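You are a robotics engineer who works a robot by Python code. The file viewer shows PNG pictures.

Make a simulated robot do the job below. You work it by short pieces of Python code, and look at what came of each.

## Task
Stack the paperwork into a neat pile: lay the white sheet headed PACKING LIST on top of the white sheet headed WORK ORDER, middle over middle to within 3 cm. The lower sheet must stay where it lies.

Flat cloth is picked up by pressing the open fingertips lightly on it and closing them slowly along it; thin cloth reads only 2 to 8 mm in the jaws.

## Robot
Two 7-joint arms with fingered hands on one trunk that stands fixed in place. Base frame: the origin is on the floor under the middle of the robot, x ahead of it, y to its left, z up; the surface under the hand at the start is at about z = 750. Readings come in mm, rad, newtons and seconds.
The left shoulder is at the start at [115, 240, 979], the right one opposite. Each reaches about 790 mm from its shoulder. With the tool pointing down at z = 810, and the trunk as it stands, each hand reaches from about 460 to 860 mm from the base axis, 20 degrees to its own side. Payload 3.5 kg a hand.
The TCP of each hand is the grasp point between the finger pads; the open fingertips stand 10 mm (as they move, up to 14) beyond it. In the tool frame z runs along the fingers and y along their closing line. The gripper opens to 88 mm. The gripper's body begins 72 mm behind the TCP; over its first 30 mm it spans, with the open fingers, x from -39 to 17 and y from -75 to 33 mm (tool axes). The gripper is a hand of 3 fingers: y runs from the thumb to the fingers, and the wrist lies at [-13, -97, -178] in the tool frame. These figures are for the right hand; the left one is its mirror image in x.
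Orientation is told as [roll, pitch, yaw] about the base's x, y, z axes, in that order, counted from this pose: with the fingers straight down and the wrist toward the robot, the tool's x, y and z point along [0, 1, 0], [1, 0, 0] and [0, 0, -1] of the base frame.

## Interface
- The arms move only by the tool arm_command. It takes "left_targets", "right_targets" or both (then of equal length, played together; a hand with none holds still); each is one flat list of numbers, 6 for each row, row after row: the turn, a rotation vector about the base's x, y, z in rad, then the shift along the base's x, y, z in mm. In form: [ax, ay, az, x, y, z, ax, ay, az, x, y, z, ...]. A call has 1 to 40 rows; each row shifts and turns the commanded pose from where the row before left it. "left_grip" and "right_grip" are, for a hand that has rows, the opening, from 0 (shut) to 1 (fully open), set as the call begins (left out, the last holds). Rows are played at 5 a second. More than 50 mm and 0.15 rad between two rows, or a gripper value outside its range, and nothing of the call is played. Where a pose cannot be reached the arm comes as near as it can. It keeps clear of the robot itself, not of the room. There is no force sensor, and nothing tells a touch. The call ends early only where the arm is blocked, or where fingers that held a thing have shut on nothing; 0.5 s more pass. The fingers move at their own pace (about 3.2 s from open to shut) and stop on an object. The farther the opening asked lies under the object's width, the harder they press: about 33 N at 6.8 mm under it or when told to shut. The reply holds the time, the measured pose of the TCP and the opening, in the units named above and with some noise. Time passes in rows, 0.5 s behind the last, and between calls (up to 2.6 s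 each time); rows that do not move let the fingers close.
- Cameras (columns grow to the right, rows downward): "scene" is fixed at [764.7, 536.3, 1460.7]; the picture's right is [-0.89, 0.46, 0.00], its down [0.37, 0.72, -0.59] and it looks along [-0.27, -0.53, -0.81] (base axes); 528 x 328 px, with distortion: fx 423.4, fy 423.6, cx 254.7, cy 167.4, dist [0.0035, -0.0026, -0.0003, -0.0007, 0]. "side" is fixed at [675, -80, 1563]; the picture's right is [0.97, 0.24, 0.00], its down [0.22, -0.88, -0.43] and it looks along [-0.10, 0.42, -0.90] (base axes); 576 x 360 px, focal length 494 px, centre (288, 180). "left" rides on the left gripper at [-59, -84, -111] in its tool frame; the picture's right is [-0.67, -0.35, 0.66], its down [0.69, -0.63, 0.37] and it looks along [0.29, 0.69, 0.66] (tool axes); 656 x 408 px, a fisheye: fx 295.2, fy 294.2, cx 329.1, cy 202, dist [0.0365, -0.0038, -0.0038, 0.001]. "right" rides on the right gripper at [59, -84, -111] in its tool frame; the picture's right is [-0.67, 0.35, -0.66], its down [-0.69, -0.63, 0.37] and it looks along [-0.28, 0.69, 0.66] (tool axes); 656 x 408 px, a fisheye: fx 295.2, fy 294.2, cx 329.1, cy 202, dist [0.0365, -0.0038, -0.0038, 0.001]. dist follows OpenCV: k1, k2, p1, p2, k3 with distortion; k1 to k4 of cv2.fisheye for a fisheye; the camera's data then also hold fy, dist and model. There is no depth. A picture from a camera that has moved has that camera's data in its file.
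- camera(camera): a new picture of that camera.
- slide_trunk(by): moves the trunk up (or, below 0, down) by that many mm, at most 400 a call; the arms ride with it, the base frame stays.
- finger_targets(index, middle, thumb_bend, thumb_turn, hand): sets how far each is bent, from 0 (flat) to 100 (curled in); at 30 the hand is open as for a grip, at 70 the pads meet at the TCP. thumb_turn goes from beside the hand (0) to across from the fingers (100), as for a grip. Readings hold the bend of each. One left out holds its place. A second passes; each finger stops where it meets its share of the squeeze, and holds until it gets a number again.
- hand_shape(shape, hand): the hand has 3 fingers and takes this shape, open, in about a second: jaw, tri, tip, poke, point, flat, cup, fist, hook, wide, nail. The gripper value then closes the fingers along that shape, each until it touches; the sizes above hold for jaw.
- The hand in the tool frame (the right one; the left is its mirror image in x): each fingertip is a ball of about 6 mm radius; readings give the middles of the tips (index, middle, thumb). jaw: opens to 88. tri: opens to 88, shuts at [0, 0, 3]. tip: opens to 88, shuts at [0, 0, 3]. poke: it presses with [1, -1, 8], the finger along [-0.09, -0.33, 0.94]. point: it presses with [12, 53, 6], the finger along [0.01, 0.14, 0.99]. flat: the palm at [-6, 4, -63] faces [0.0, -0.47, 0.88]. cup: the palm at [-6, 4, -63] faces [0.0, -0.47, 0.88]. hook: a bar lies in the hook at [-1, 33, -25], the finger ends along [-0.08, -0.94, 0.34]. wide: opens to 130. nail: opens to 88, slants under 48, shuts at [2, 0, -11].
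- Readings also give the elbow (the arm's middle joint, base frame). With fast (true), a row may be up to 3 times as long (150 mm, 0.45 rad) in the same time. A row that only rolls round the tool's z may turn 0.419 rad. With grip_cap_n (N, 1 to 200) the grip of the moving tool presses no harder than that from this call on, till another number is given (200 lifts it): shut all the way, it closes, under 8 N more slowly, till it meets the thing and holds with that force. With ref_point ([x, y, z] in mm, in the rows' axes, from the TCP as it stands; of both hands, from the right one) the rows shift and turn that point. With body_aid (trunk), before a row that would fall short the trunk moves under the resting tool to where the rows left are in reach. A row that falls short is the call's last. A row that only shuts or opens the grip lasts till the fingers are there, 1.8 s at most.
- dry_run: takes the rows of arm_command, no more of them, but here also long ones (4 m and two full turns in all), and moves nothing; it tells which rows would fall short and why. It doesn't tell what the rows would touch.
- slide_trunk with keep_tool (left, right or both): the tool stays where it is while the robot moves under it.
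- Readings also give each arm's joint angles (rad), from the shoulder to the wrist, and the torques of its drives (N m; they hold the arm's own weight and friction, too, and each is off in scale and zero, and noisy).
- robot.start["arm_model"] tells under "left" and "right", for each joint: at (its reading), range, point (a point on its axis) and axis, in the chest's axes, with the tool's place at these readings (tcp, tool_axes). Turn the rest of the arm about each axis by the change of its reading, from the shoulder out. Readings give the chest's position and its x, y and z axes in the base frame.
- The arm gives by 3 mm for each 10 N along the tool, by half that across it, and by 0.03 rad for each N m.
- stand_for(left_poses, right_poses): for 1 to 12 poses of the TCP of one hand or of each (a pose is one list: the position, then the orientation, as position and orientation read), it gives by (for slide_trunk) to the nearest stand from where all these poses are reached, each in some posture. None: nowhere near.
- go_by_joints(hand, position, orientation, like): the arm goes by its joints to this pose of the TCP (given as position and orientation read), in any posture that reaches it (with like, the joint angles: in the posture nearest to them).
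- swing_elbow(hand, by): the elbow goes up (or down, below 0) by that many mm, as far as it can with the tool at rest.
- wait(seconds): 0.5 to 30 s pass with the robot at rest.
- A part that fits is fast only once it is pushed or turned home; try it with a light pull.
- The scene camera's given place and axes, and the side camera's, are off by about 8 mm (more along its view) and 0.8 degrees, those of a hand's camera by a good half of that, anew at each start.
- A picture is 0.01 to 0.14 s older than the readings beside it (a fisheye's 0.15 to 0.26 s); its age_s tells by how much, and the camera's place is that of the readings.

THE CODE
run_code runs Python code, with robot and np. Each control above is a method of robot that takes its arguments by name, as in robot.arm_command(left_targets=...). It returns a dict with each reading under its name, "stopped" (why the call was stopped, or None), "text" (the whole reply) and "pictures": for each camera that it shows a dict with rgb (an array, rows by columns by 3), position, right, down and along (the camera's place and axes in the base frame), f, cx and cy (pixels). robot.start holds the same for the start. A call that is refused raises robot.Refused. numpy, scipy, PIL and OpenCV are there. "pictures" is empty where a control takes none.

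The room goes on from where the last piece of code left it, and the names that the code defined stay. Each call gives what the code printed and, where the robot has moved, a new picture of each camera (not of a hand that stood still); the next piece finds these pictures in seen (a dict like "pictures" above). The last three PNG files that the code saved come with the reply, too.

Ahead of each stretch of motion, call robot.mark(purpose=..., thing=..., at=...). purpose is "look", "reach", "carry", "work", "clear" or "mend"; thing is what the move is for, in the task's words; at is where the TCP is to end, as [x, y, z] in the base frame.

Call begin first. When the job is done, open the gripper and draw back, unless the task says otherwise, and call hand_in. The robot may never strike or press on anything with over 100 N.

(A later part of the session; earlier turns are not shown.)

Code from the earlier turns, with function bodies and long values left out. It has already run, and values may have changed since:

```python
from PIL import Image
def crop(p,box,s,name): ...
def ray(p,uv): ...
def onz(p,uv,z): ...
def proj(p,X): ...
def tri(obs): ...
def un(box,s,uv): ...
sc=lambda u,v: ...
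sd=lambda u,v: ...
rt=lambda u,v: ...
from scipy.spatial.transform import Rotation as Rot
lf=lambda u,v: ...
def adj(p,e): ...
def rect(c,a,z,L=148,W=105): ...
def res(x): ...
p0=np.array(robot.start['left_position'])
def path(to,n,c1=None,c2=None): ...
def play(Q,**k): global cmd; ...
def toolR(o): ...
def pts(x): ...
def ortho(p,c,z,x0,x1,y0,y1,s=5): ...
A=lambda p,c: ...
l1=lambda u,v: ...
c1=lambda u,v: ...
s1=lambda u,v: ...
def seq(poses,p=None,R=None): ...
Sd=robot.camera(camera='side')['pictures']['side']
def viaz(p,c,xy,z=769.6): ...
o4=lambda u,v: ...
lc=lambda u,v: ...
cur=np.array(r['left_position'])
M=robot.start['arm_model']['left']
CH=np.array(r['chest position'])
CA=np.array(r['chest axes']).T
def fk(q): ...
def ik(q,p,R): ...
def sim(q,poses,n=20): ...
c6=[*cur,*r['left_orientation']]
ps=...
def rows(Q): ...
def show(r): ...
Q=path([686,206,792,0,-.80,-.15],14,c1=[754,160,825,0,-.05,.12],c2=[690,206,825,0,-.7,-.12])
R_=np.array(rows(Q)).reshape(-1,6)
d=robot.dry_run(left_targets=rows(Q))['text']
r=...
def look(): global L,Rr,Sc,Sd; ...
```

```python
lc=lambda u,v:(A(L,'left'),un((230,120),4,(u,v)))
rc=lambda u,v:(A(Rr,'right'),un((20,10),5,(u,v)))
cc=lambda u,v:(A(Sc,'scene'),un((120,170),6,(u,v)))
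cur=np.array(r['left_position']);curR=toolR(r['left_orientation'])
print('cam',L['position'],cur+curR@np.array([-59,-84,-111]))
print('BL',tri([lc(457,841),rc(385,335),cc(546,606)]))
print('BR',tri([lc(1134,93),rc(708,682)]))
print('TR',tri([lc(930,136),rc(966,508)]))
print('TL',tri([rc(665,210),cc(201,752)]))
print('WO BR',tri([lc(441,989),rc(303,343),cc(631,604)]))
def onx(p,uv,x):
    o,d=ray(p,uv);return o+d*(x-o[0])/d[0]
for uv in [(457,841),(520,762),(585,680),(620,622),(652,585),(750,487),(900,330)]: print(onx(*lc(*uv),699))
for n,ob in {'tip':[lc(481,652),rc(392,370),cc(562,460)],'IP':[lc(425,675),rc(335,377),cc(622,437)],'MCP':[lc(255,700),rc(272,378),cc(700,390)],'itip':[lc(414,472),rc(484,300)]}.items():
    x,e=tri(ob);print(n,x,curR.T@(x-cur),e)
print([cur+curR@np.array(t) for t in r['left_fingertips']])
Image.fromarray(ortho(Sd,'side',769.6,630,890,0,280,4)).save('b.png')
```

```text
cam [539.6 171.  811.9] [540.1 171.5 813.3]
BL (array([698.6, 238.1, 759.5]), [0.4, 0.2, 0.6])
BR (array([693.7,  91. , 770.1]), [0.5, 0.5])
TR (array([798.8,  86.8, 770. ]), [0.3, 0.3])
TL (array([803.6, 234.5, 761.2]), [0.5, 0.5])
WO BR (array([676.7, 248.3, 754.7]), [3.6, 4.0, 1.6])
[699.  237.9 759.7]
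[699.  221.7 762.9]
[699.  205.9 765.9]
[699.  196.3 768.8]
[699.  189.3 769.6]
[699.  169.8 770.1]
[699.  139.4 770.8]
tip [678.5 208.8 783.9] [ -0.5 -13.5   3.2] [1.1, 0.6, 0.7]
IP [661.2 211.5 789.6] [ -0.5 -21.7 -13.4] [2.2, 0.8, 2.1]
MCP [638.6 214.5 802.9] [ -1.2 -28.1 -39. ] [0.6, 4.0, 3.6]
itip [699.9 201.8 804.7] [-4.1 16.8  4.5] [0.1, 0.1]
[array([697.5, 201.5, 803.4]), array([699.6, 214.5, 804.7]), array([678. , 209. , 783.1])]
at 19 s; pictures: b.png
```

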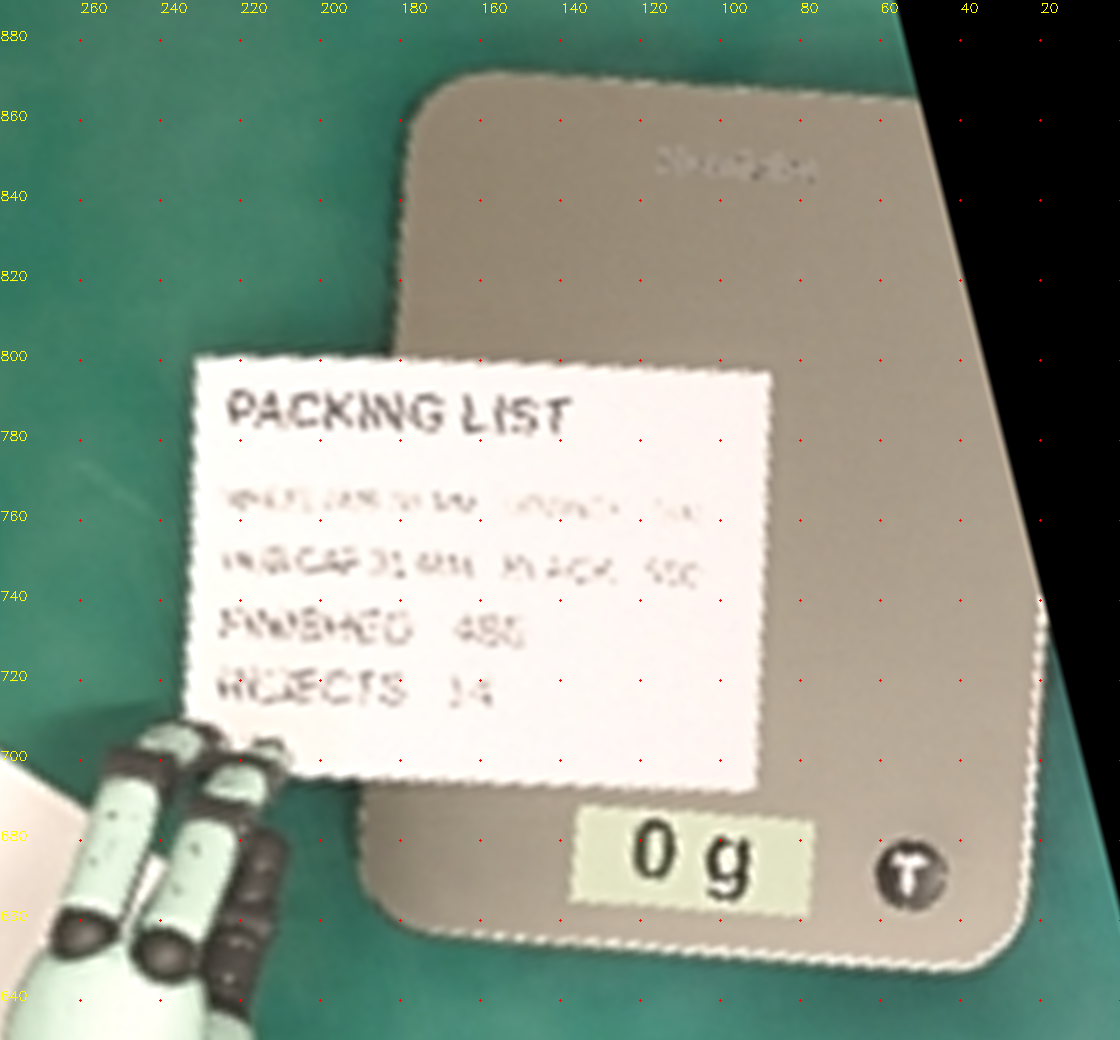

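```python
print('WO BR',tri([lc(441,989),cc(631,604)]))
cmd=np.array([685.5,207.8,795.5,0,-.8,-.15])
r=play(path([695,201.5,772,0,-.8,-.15],6,c1=[686,205,785,0,-.8,-.15],c2=[688,202.5,773,0,-.8,-.15]));look()
cur=np.array(r['left_position']);curR=toolR(r['left_orientation'])
print([cur+curR@np.array(t) for t in r['left_fingertips']],L['position']-curR@np.array([-59,-84,-111]))
```

```text
WO BR (array([675.1, 246.2, 752.1]), [0.5, 0.5])
None {'time': 20.3, 'left_position': [695.1, 199.2, 771.8], 'left_orientation': [0.002, -0.797, -0.159], 'left_finger_gap': 17.0, 'left_bend': [61.0, 62.0, 63.0, 100.0], 'left_fingertips': [[-4.8, 14.3, 3.8], [8.4, 15.3, 2.9], [-0.4, -14.5, 3.3]], 'left_joint angles': [0.834, 0.902, -0.586, 1.847, -0.03, -0.819, 1.454], 'left_joint torques': [10.71, 5.53, 5.44, 2.45, -0.37, 0.08, 0.0], 'left_elbow': [289.1, 432.9, 812.1], 'chest position': [80.3, 1.0, 992.0]}
[array([706.9, 192.5, 779.4]), array([709. , 205.5, 780.7]), array([687.4, 200. , 759.1])] [695.2 199.5 769.8]
at 20 s; pictures: scene, left, side, a.png, b.png, c.png
```

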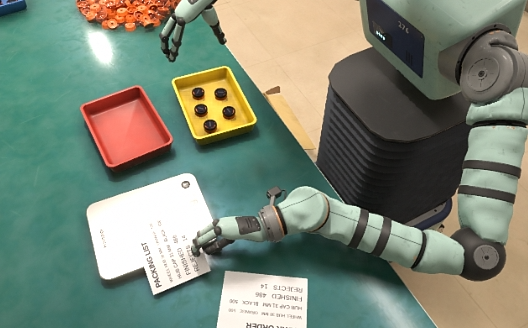

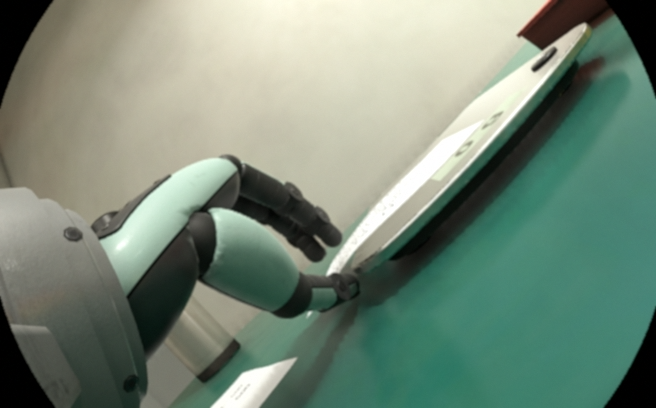

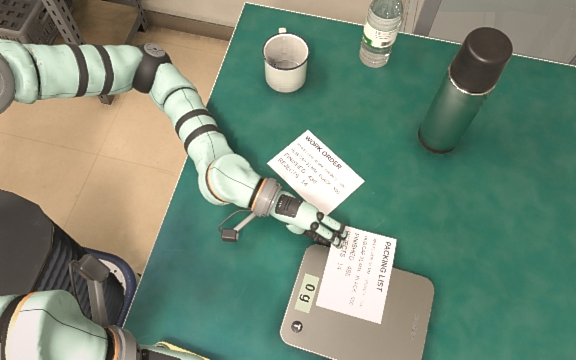

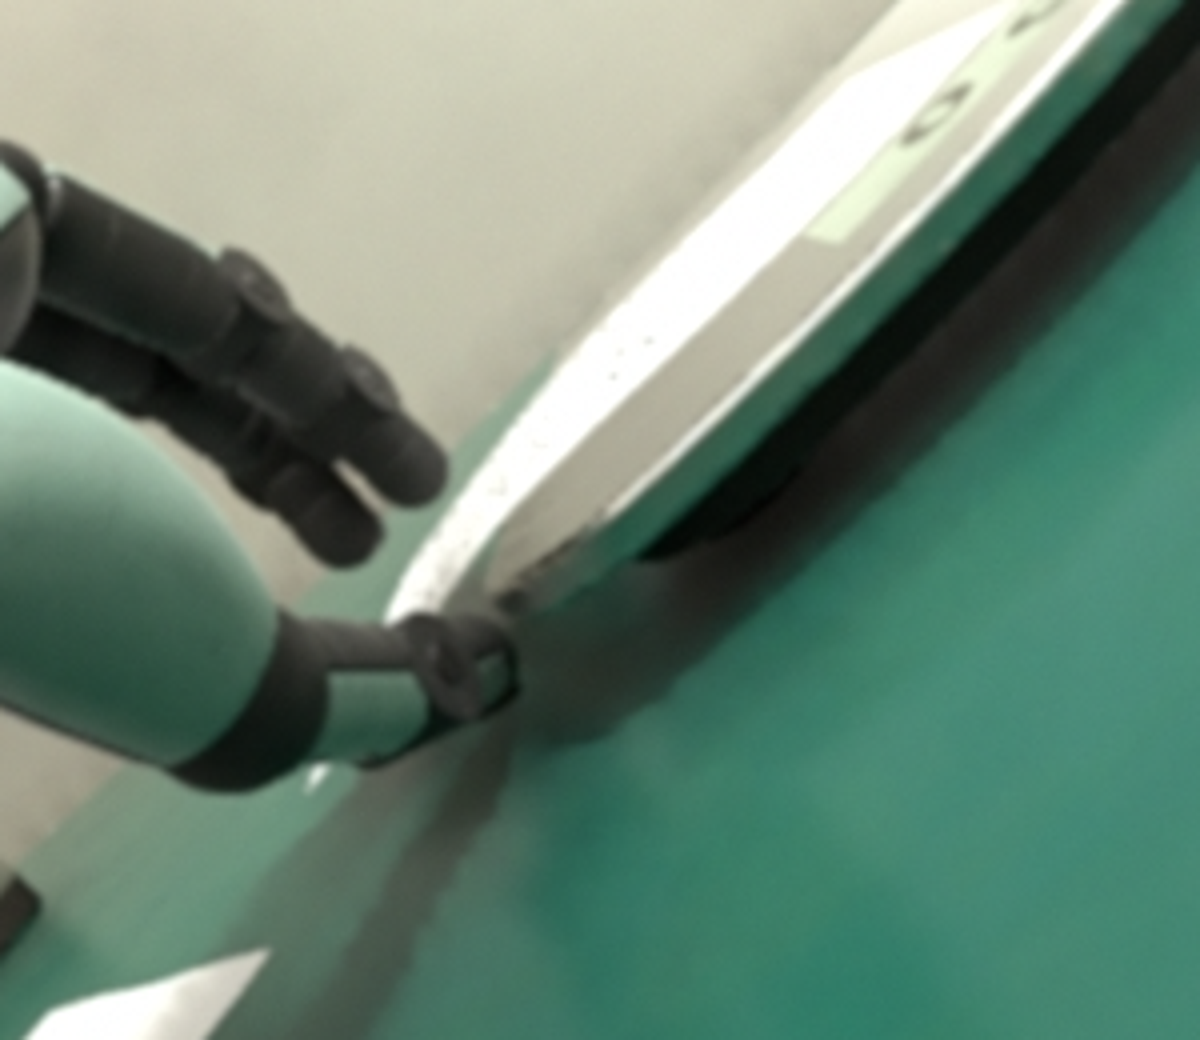

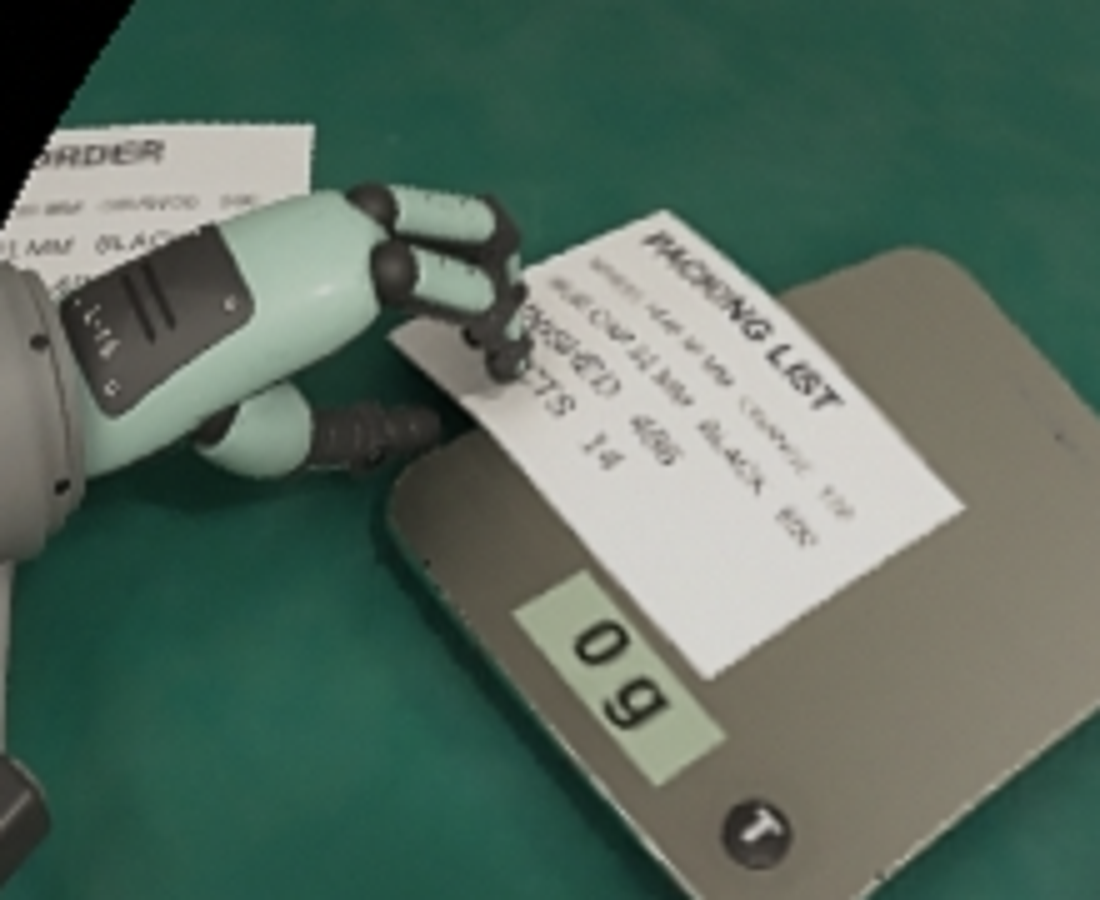

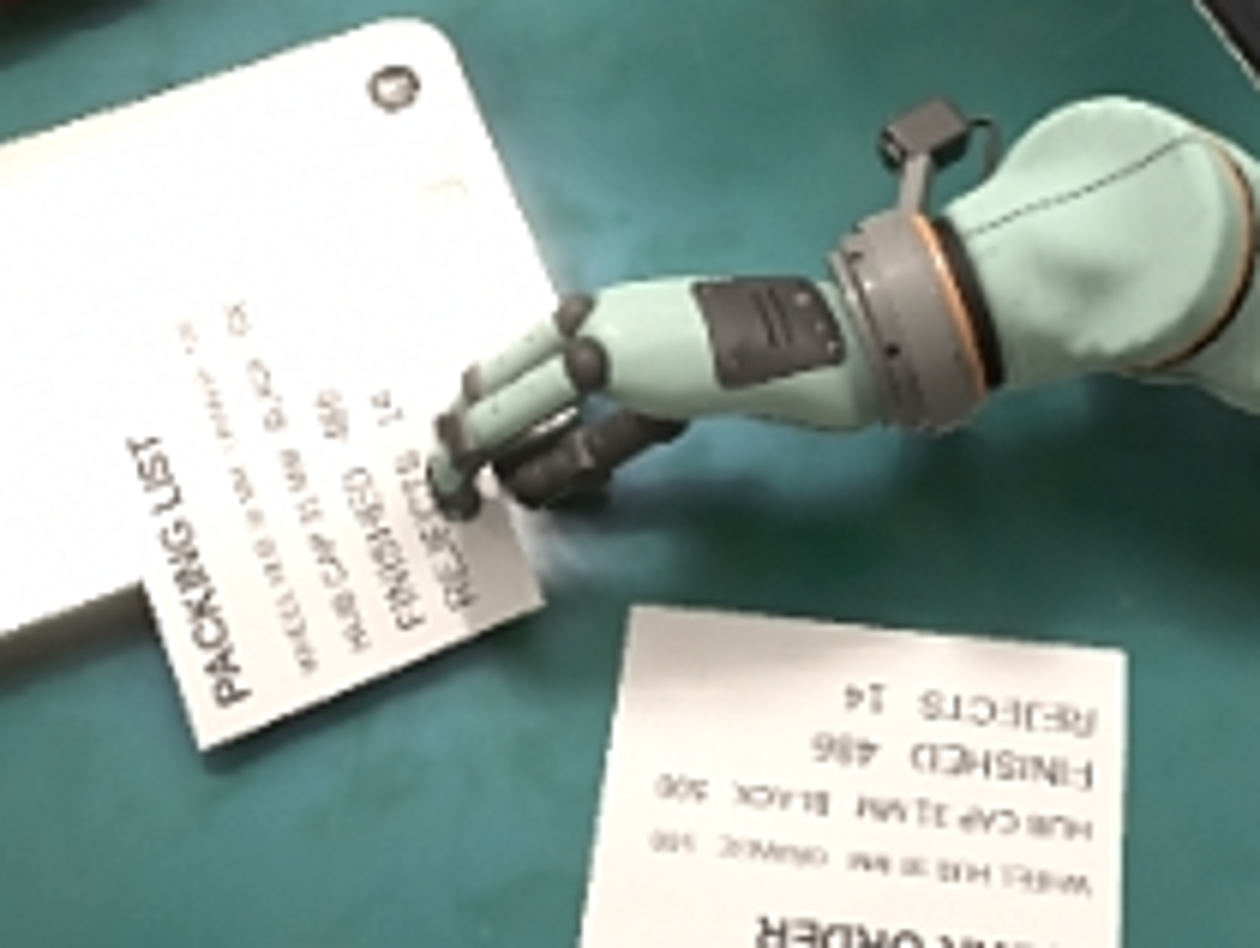

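```python
r=play(path(cmd+[21,1.5,0.5,0,0,0],6));look()
def where():
    global cur,curR
    cur=np.array(r['left_position']);curR=toolR(r['left_orientation'])
    print([cur+curR@np.array(t) for t in r['left_fingertips']],L['position']-curR@np.array([-59,-84,-111]))
where()
```

```text
None {'time': 21.9, 'left_position': [715.3, 203.4, 772.6], 'left_orientation': [0.0, -0.797, -0.159], 'left_finger_gap': 17.0, 'left_bend': [61.0, 62.0, 63.0, 100.0], 'left_fingertips': [[-4.8, 14.3, 3.8], [8.4, 15.3, 2.9], [-0.4, -14.5, 3.3]], 'left_joint angles': [0.885, 0.885, -0.597, 1.758, -0.028, -0.764, 1.431], 'left_joint torques': [10.7, 6.3, 5.51, 2.62, -0.27, 0.09, 0.0], 'left_elbow': [297.8, 428.7, 817.7], 'chest position': [80.4, 1.0, 992.0]}
[array([727.1, 196.6, 780.2]), array([729.2, 209.7, 781.5]), array([707.6, 204.2, 759.9])] [715.7 202.  770.6]
at 22 s; pictures: scene, left, side, a.png, b.png, c.png
```

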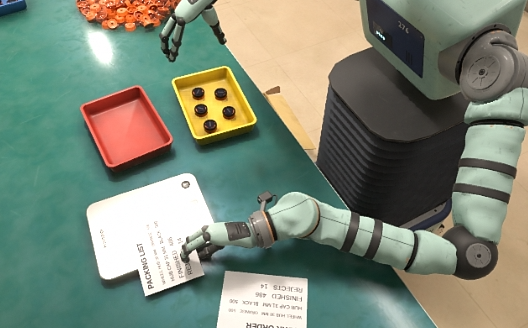

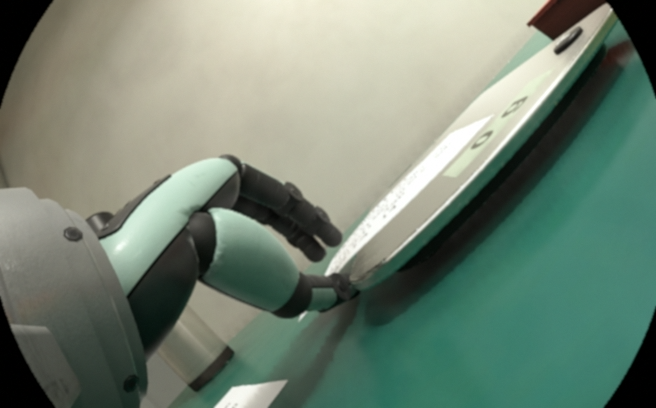

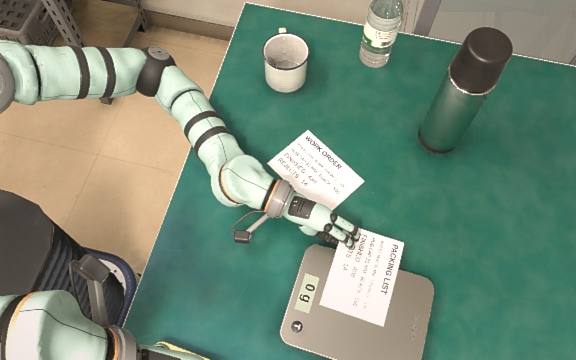

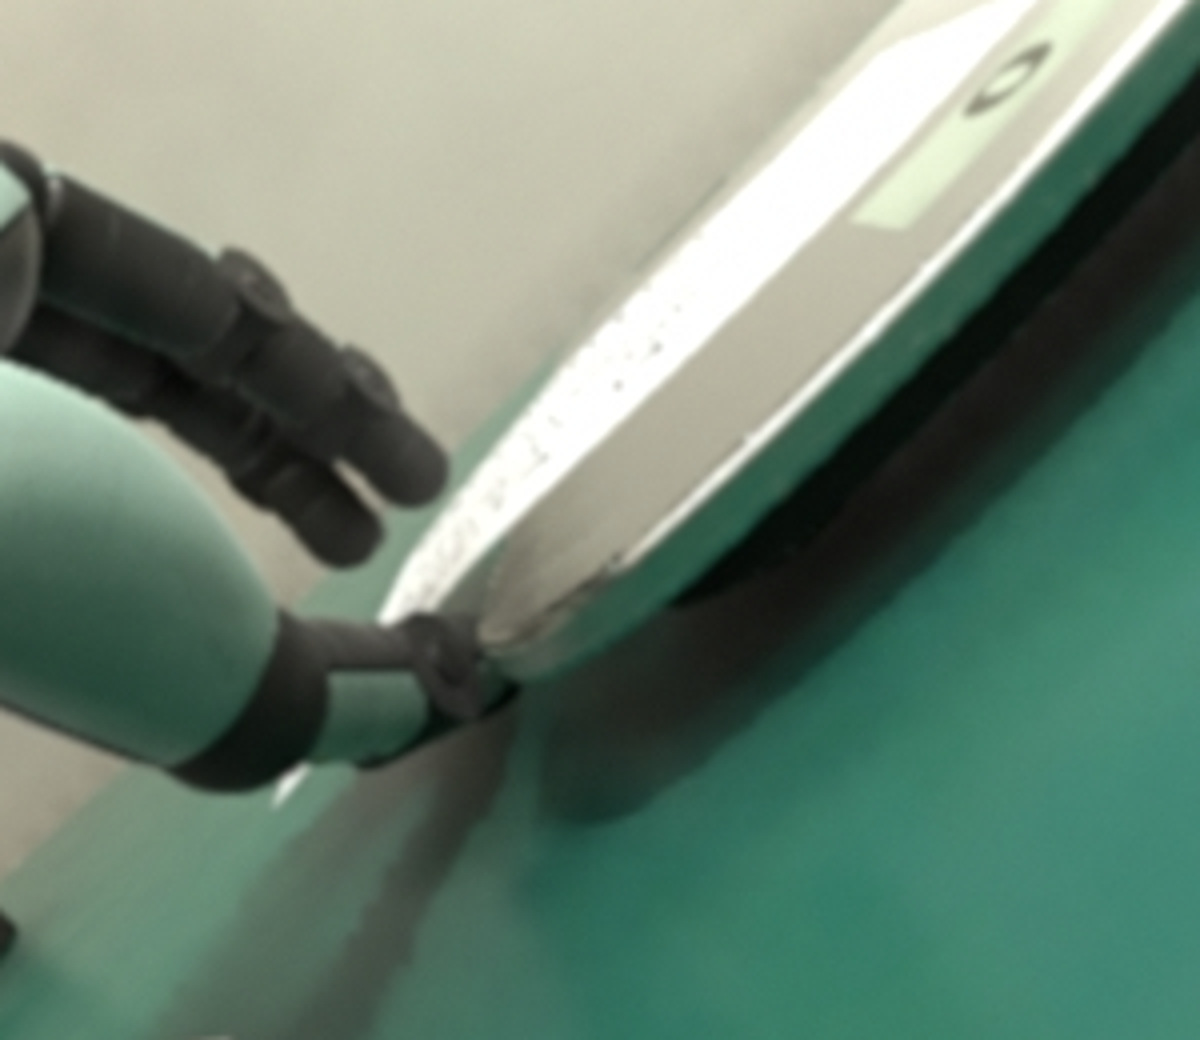

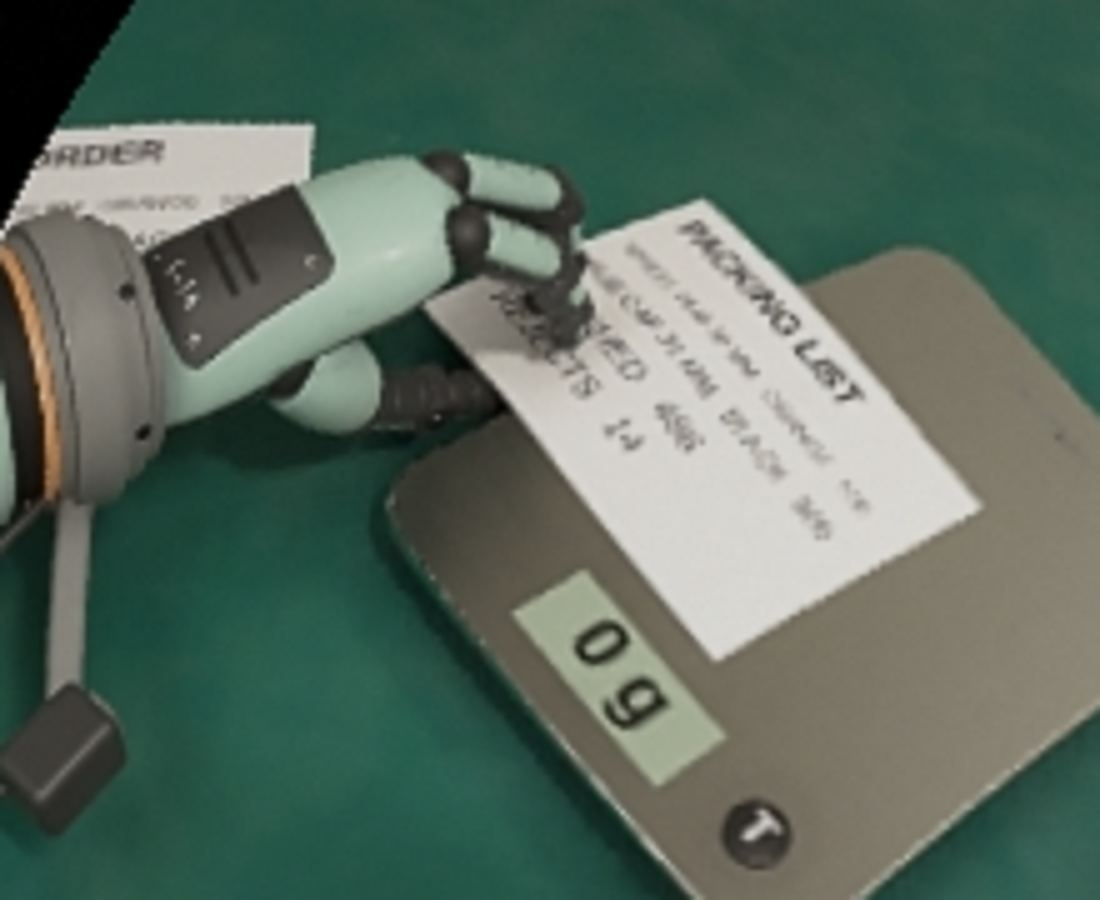

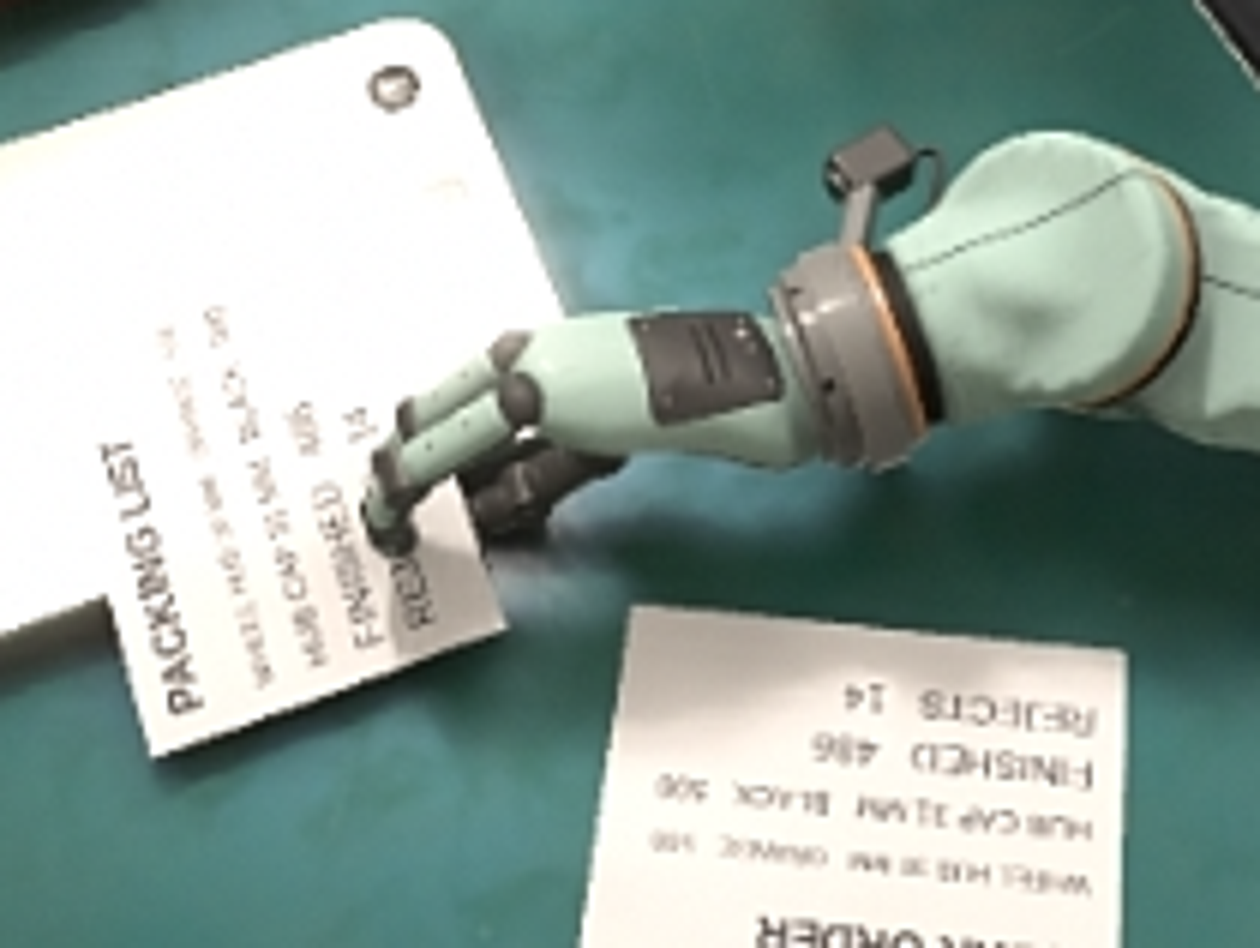

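```python
BL=tri([lc(271,807),rc(423,305),cc(508,627)]);BR=onz(*rc(718,662),770);TRc=onz(*rc(985,506),770);TL=tri([rc(704,199),cc(153,757)])
print(BL,BR,TRc,TL)
a=BL[0];n=np.cross(a-BR,[0,0,1]);
for uv in [(305,765),(437,612),(470,572),(505,535),(600,445),(750,292)]:
    o,d=ray(*lc(*uv));print(o+d*((a-o)@n)/(d@n))
crop(L,(290,220,390,330),10,'a.png');crop(Rr,(80,50,160,120),12,'b.png');crop(Sd,(310,215,380,275),14,'c.png')
```

```text
(array([711.9, 240. , 762.2]), [0.3, 1.2, 1.1]) [699.7  93.1 770. ] [805.2  84.1 770. ] (array([816.2, 230.6, 763.8]), [0.7, 0.7])
[711.2 231.5 763.9]
[708.8 202.5 767.6]
[708.2 195.7 768.6]
[707.7 189.2 769. ]
[706.3 173.1 769.2]
[704.2 148.  769.9]
at 22 s; pictures: a.png, b.png, c.png
```

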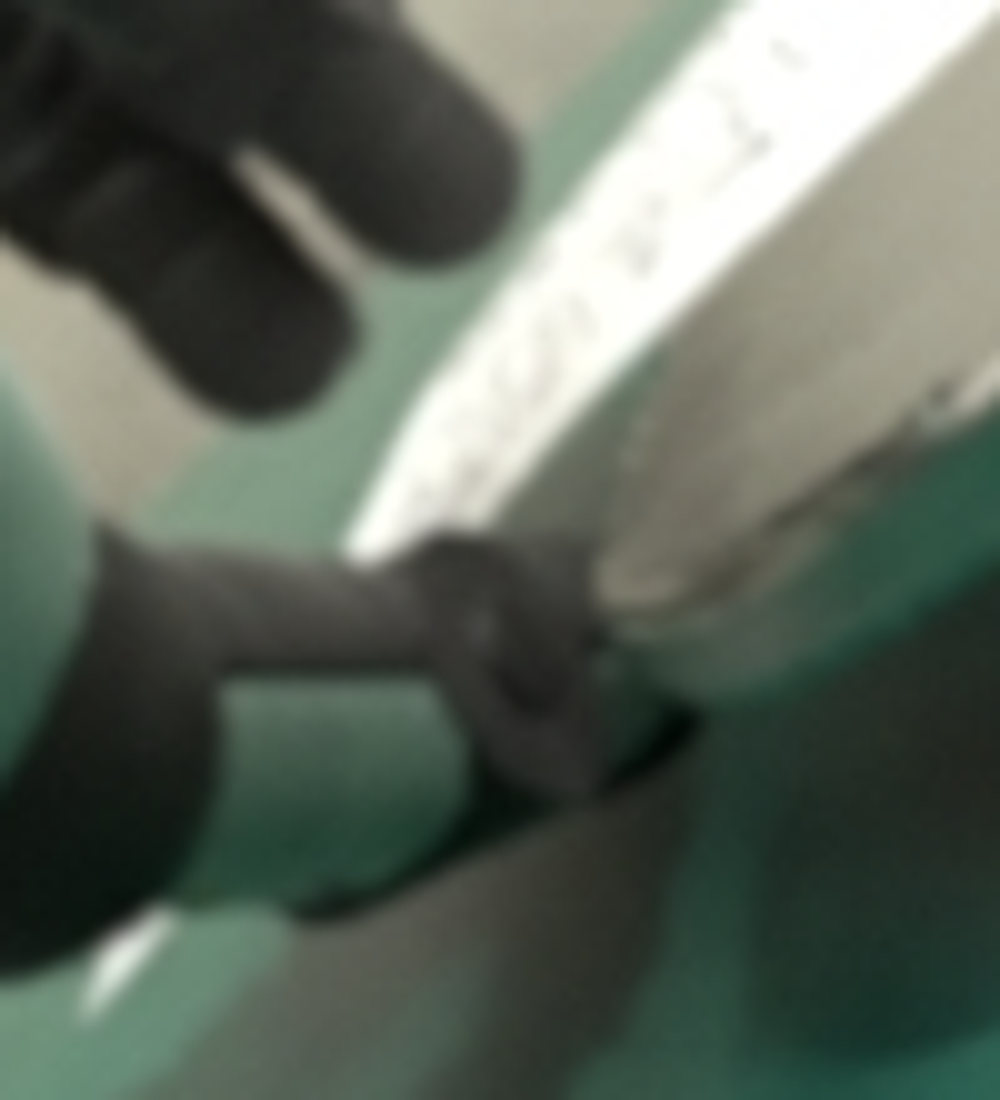

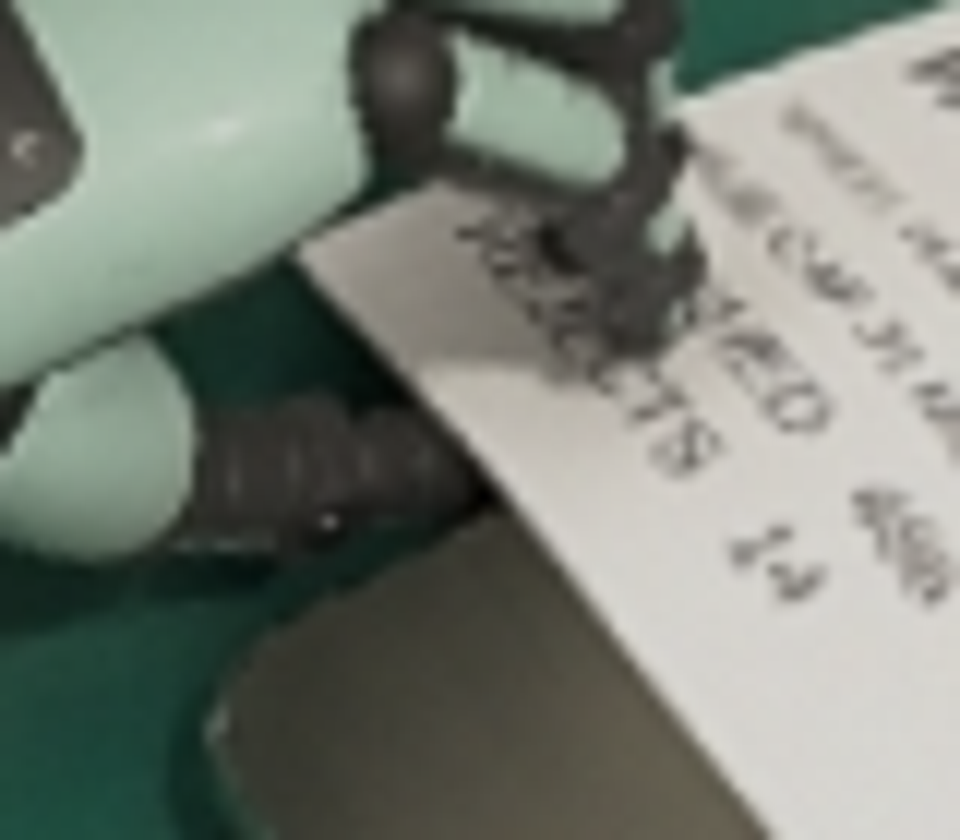

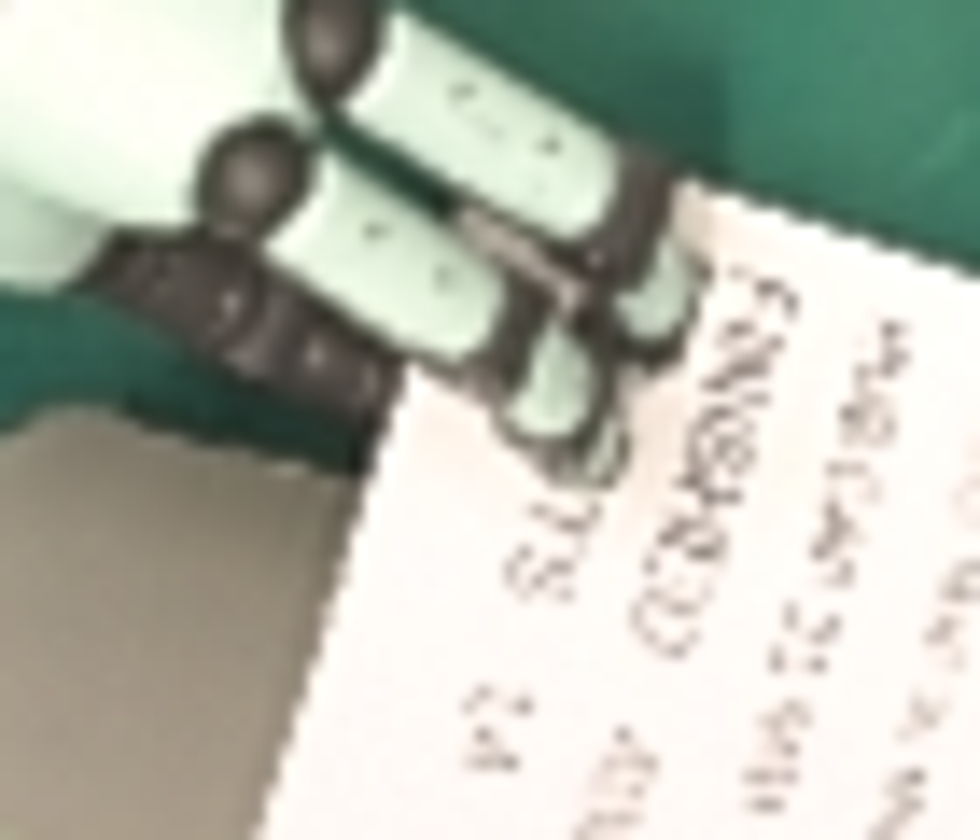

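```python
Q=np.array([cmd+[0,0,-dz,0,0,0] for dz in (0,0,.8,1.6,2,2,2)])
r=play(Q,left_grip=0.0,grip_cap_n=5);look();where()
```

```text
None {'time': 24.3, 'left_position': [714.8, 201.8, 770.2], 'left_orientation': [0.0, -0.797, -0.157], 'left_finger_gap': 0.3, 'left_bend': [70.0, 71.0, 70.0, 100.0], 'left_fingertips': [[-6.7, 2.7, 2.9], [8.4, 1.4, 3.1], [0.0, -5.2, 2.5]], 'left_joint angles': [0.881, 0.881, -0.597, 1.754, -0.035, -0.761, 1.433], 'left_joint torques': [10.46, 5.25, 5.26, 2.86, -0.24, 0.05, 0.01], 'left_elbow': [299.0, 428.6, 818.3], 'chest position': [80.4, 1.1, 992.0]}
[array([717.7, 194.6, 770.1]), array([719.3, 209.6, 769. ]), array([713. , 202.1, 764.7])] [716.4 202.3 768. ]
at 25 s; pictures: scene, left, side, a.png, b.png, c.png
```

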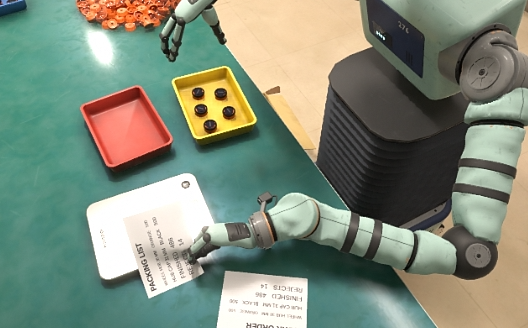

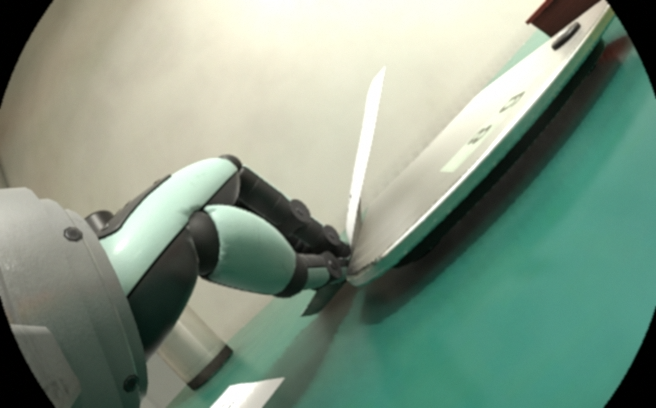

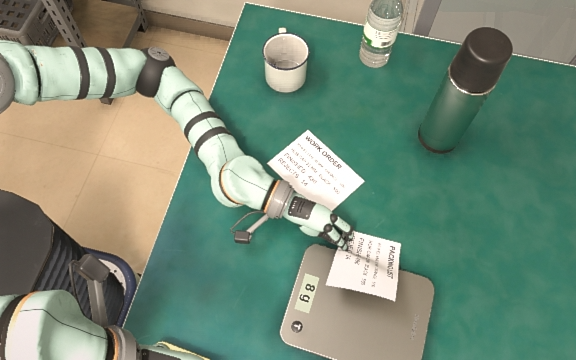

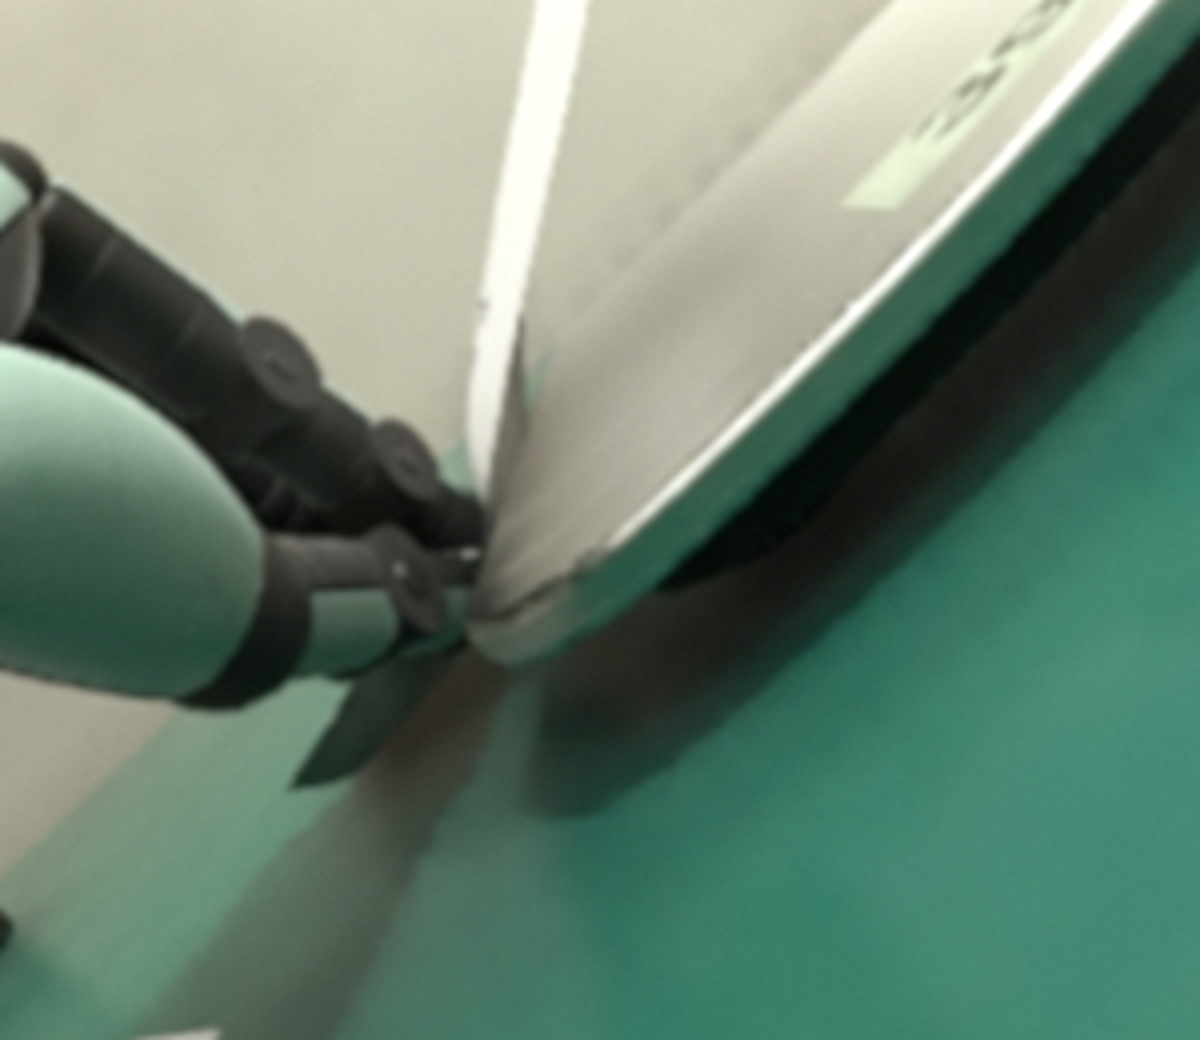

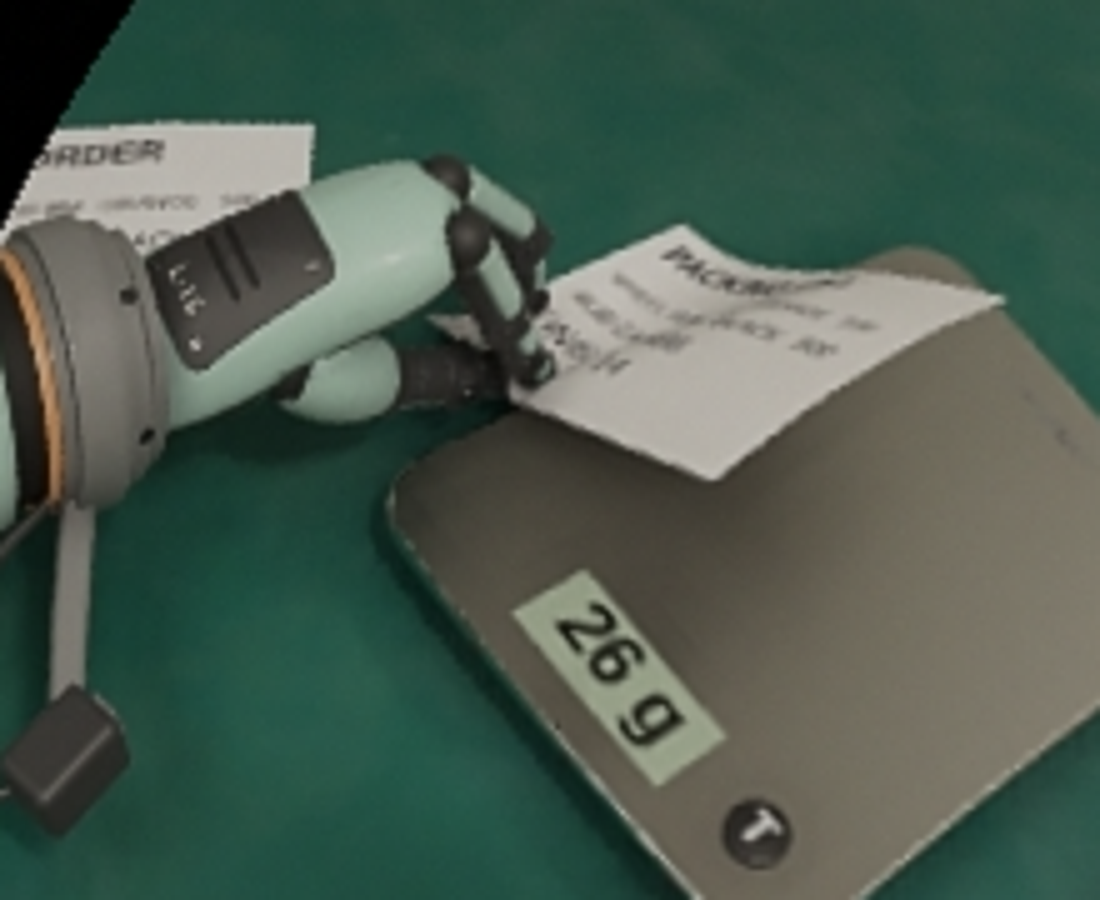

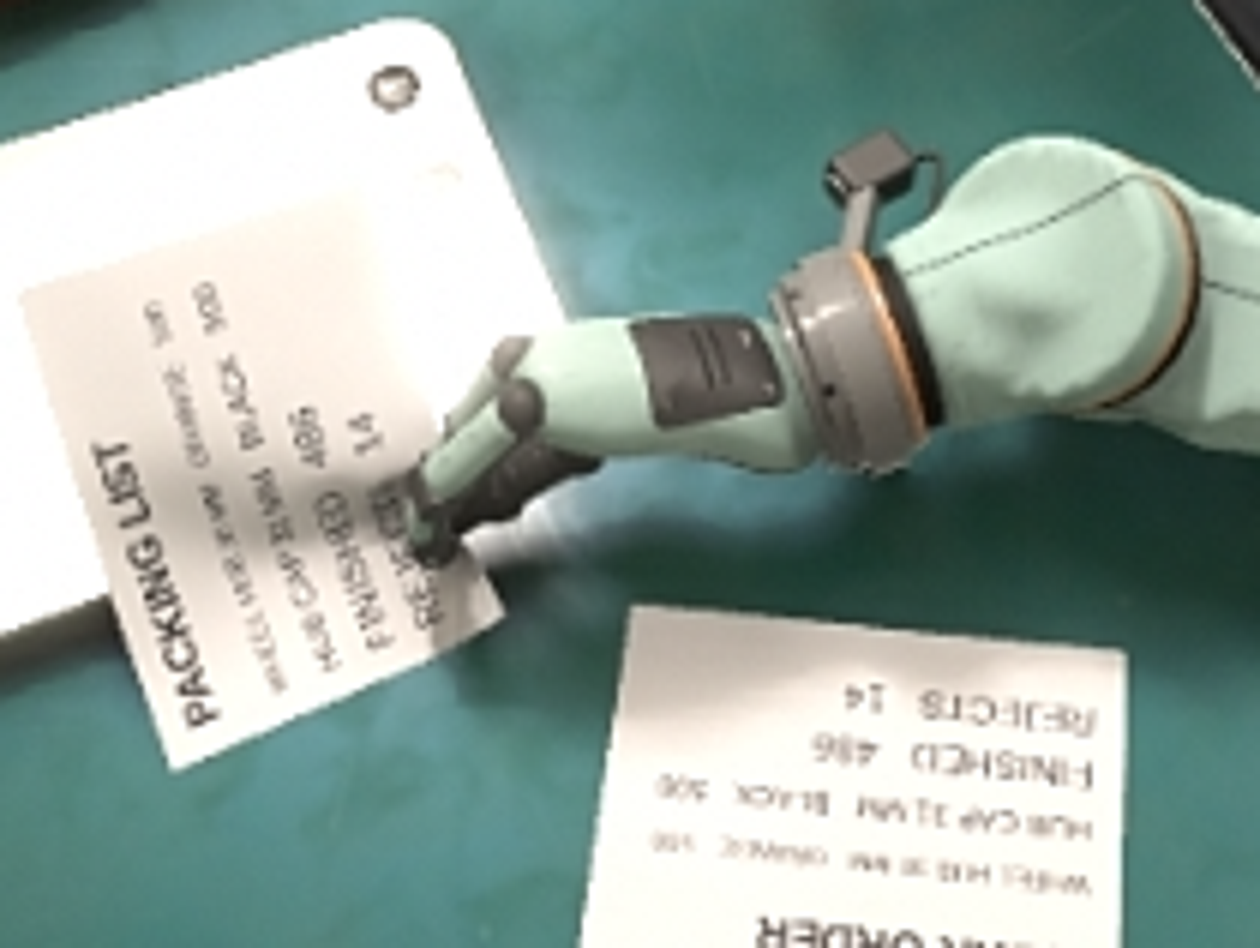

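```python
robot.mark(purpose='carry',thing='white sheet headed PACKING LIST',at=[584,311,770])
r=play(path(cmd+[-8,8,60,0,0,0],8,c1=cmd+[0,1,20,0,0,0]));look();where()
crop(L,(230,60,580,408),3,'a.png');crop(Rr,(20,0,260,190),5,'b.png');crop(Sc,(100,170,330,328),5,'c.png')
```

```text
None {'time': 26.9, 'left_position': [706.9, 209.9, 830.8], 'left_orientation': [0.002, -0.797, -0.159], 'left_finger_gap': 0.3, 'left_bend': [70.0, 71.0, 70.0, 100.0], 'left_fingertips': [[-6.7, 2.7, 2.9], [8.4, 1.4, 3.1], [0.0, -5.2, 2.5]], 'left_joint angles': [0.955, 1.009, -0.588, 1.88, 0.182, -0.876, 1.417], 'left_joint torques': [10.28, 6.93, 5.91, 2.02, -0.31, 0.08, 0.04], 'left_elbow': [307.4, 448.7, 854.2], 'chest position': [80.3, 1.1, 992.2]}
[array([709.8, 202.7, 830.7]), array([711.4, 217.7, 829.6]), array([705.1, 210.2, 825.3])] [707.7 210.6 828.7]
at 27 s; pictures: scene, left, side, a.png, b.png, c.png
```

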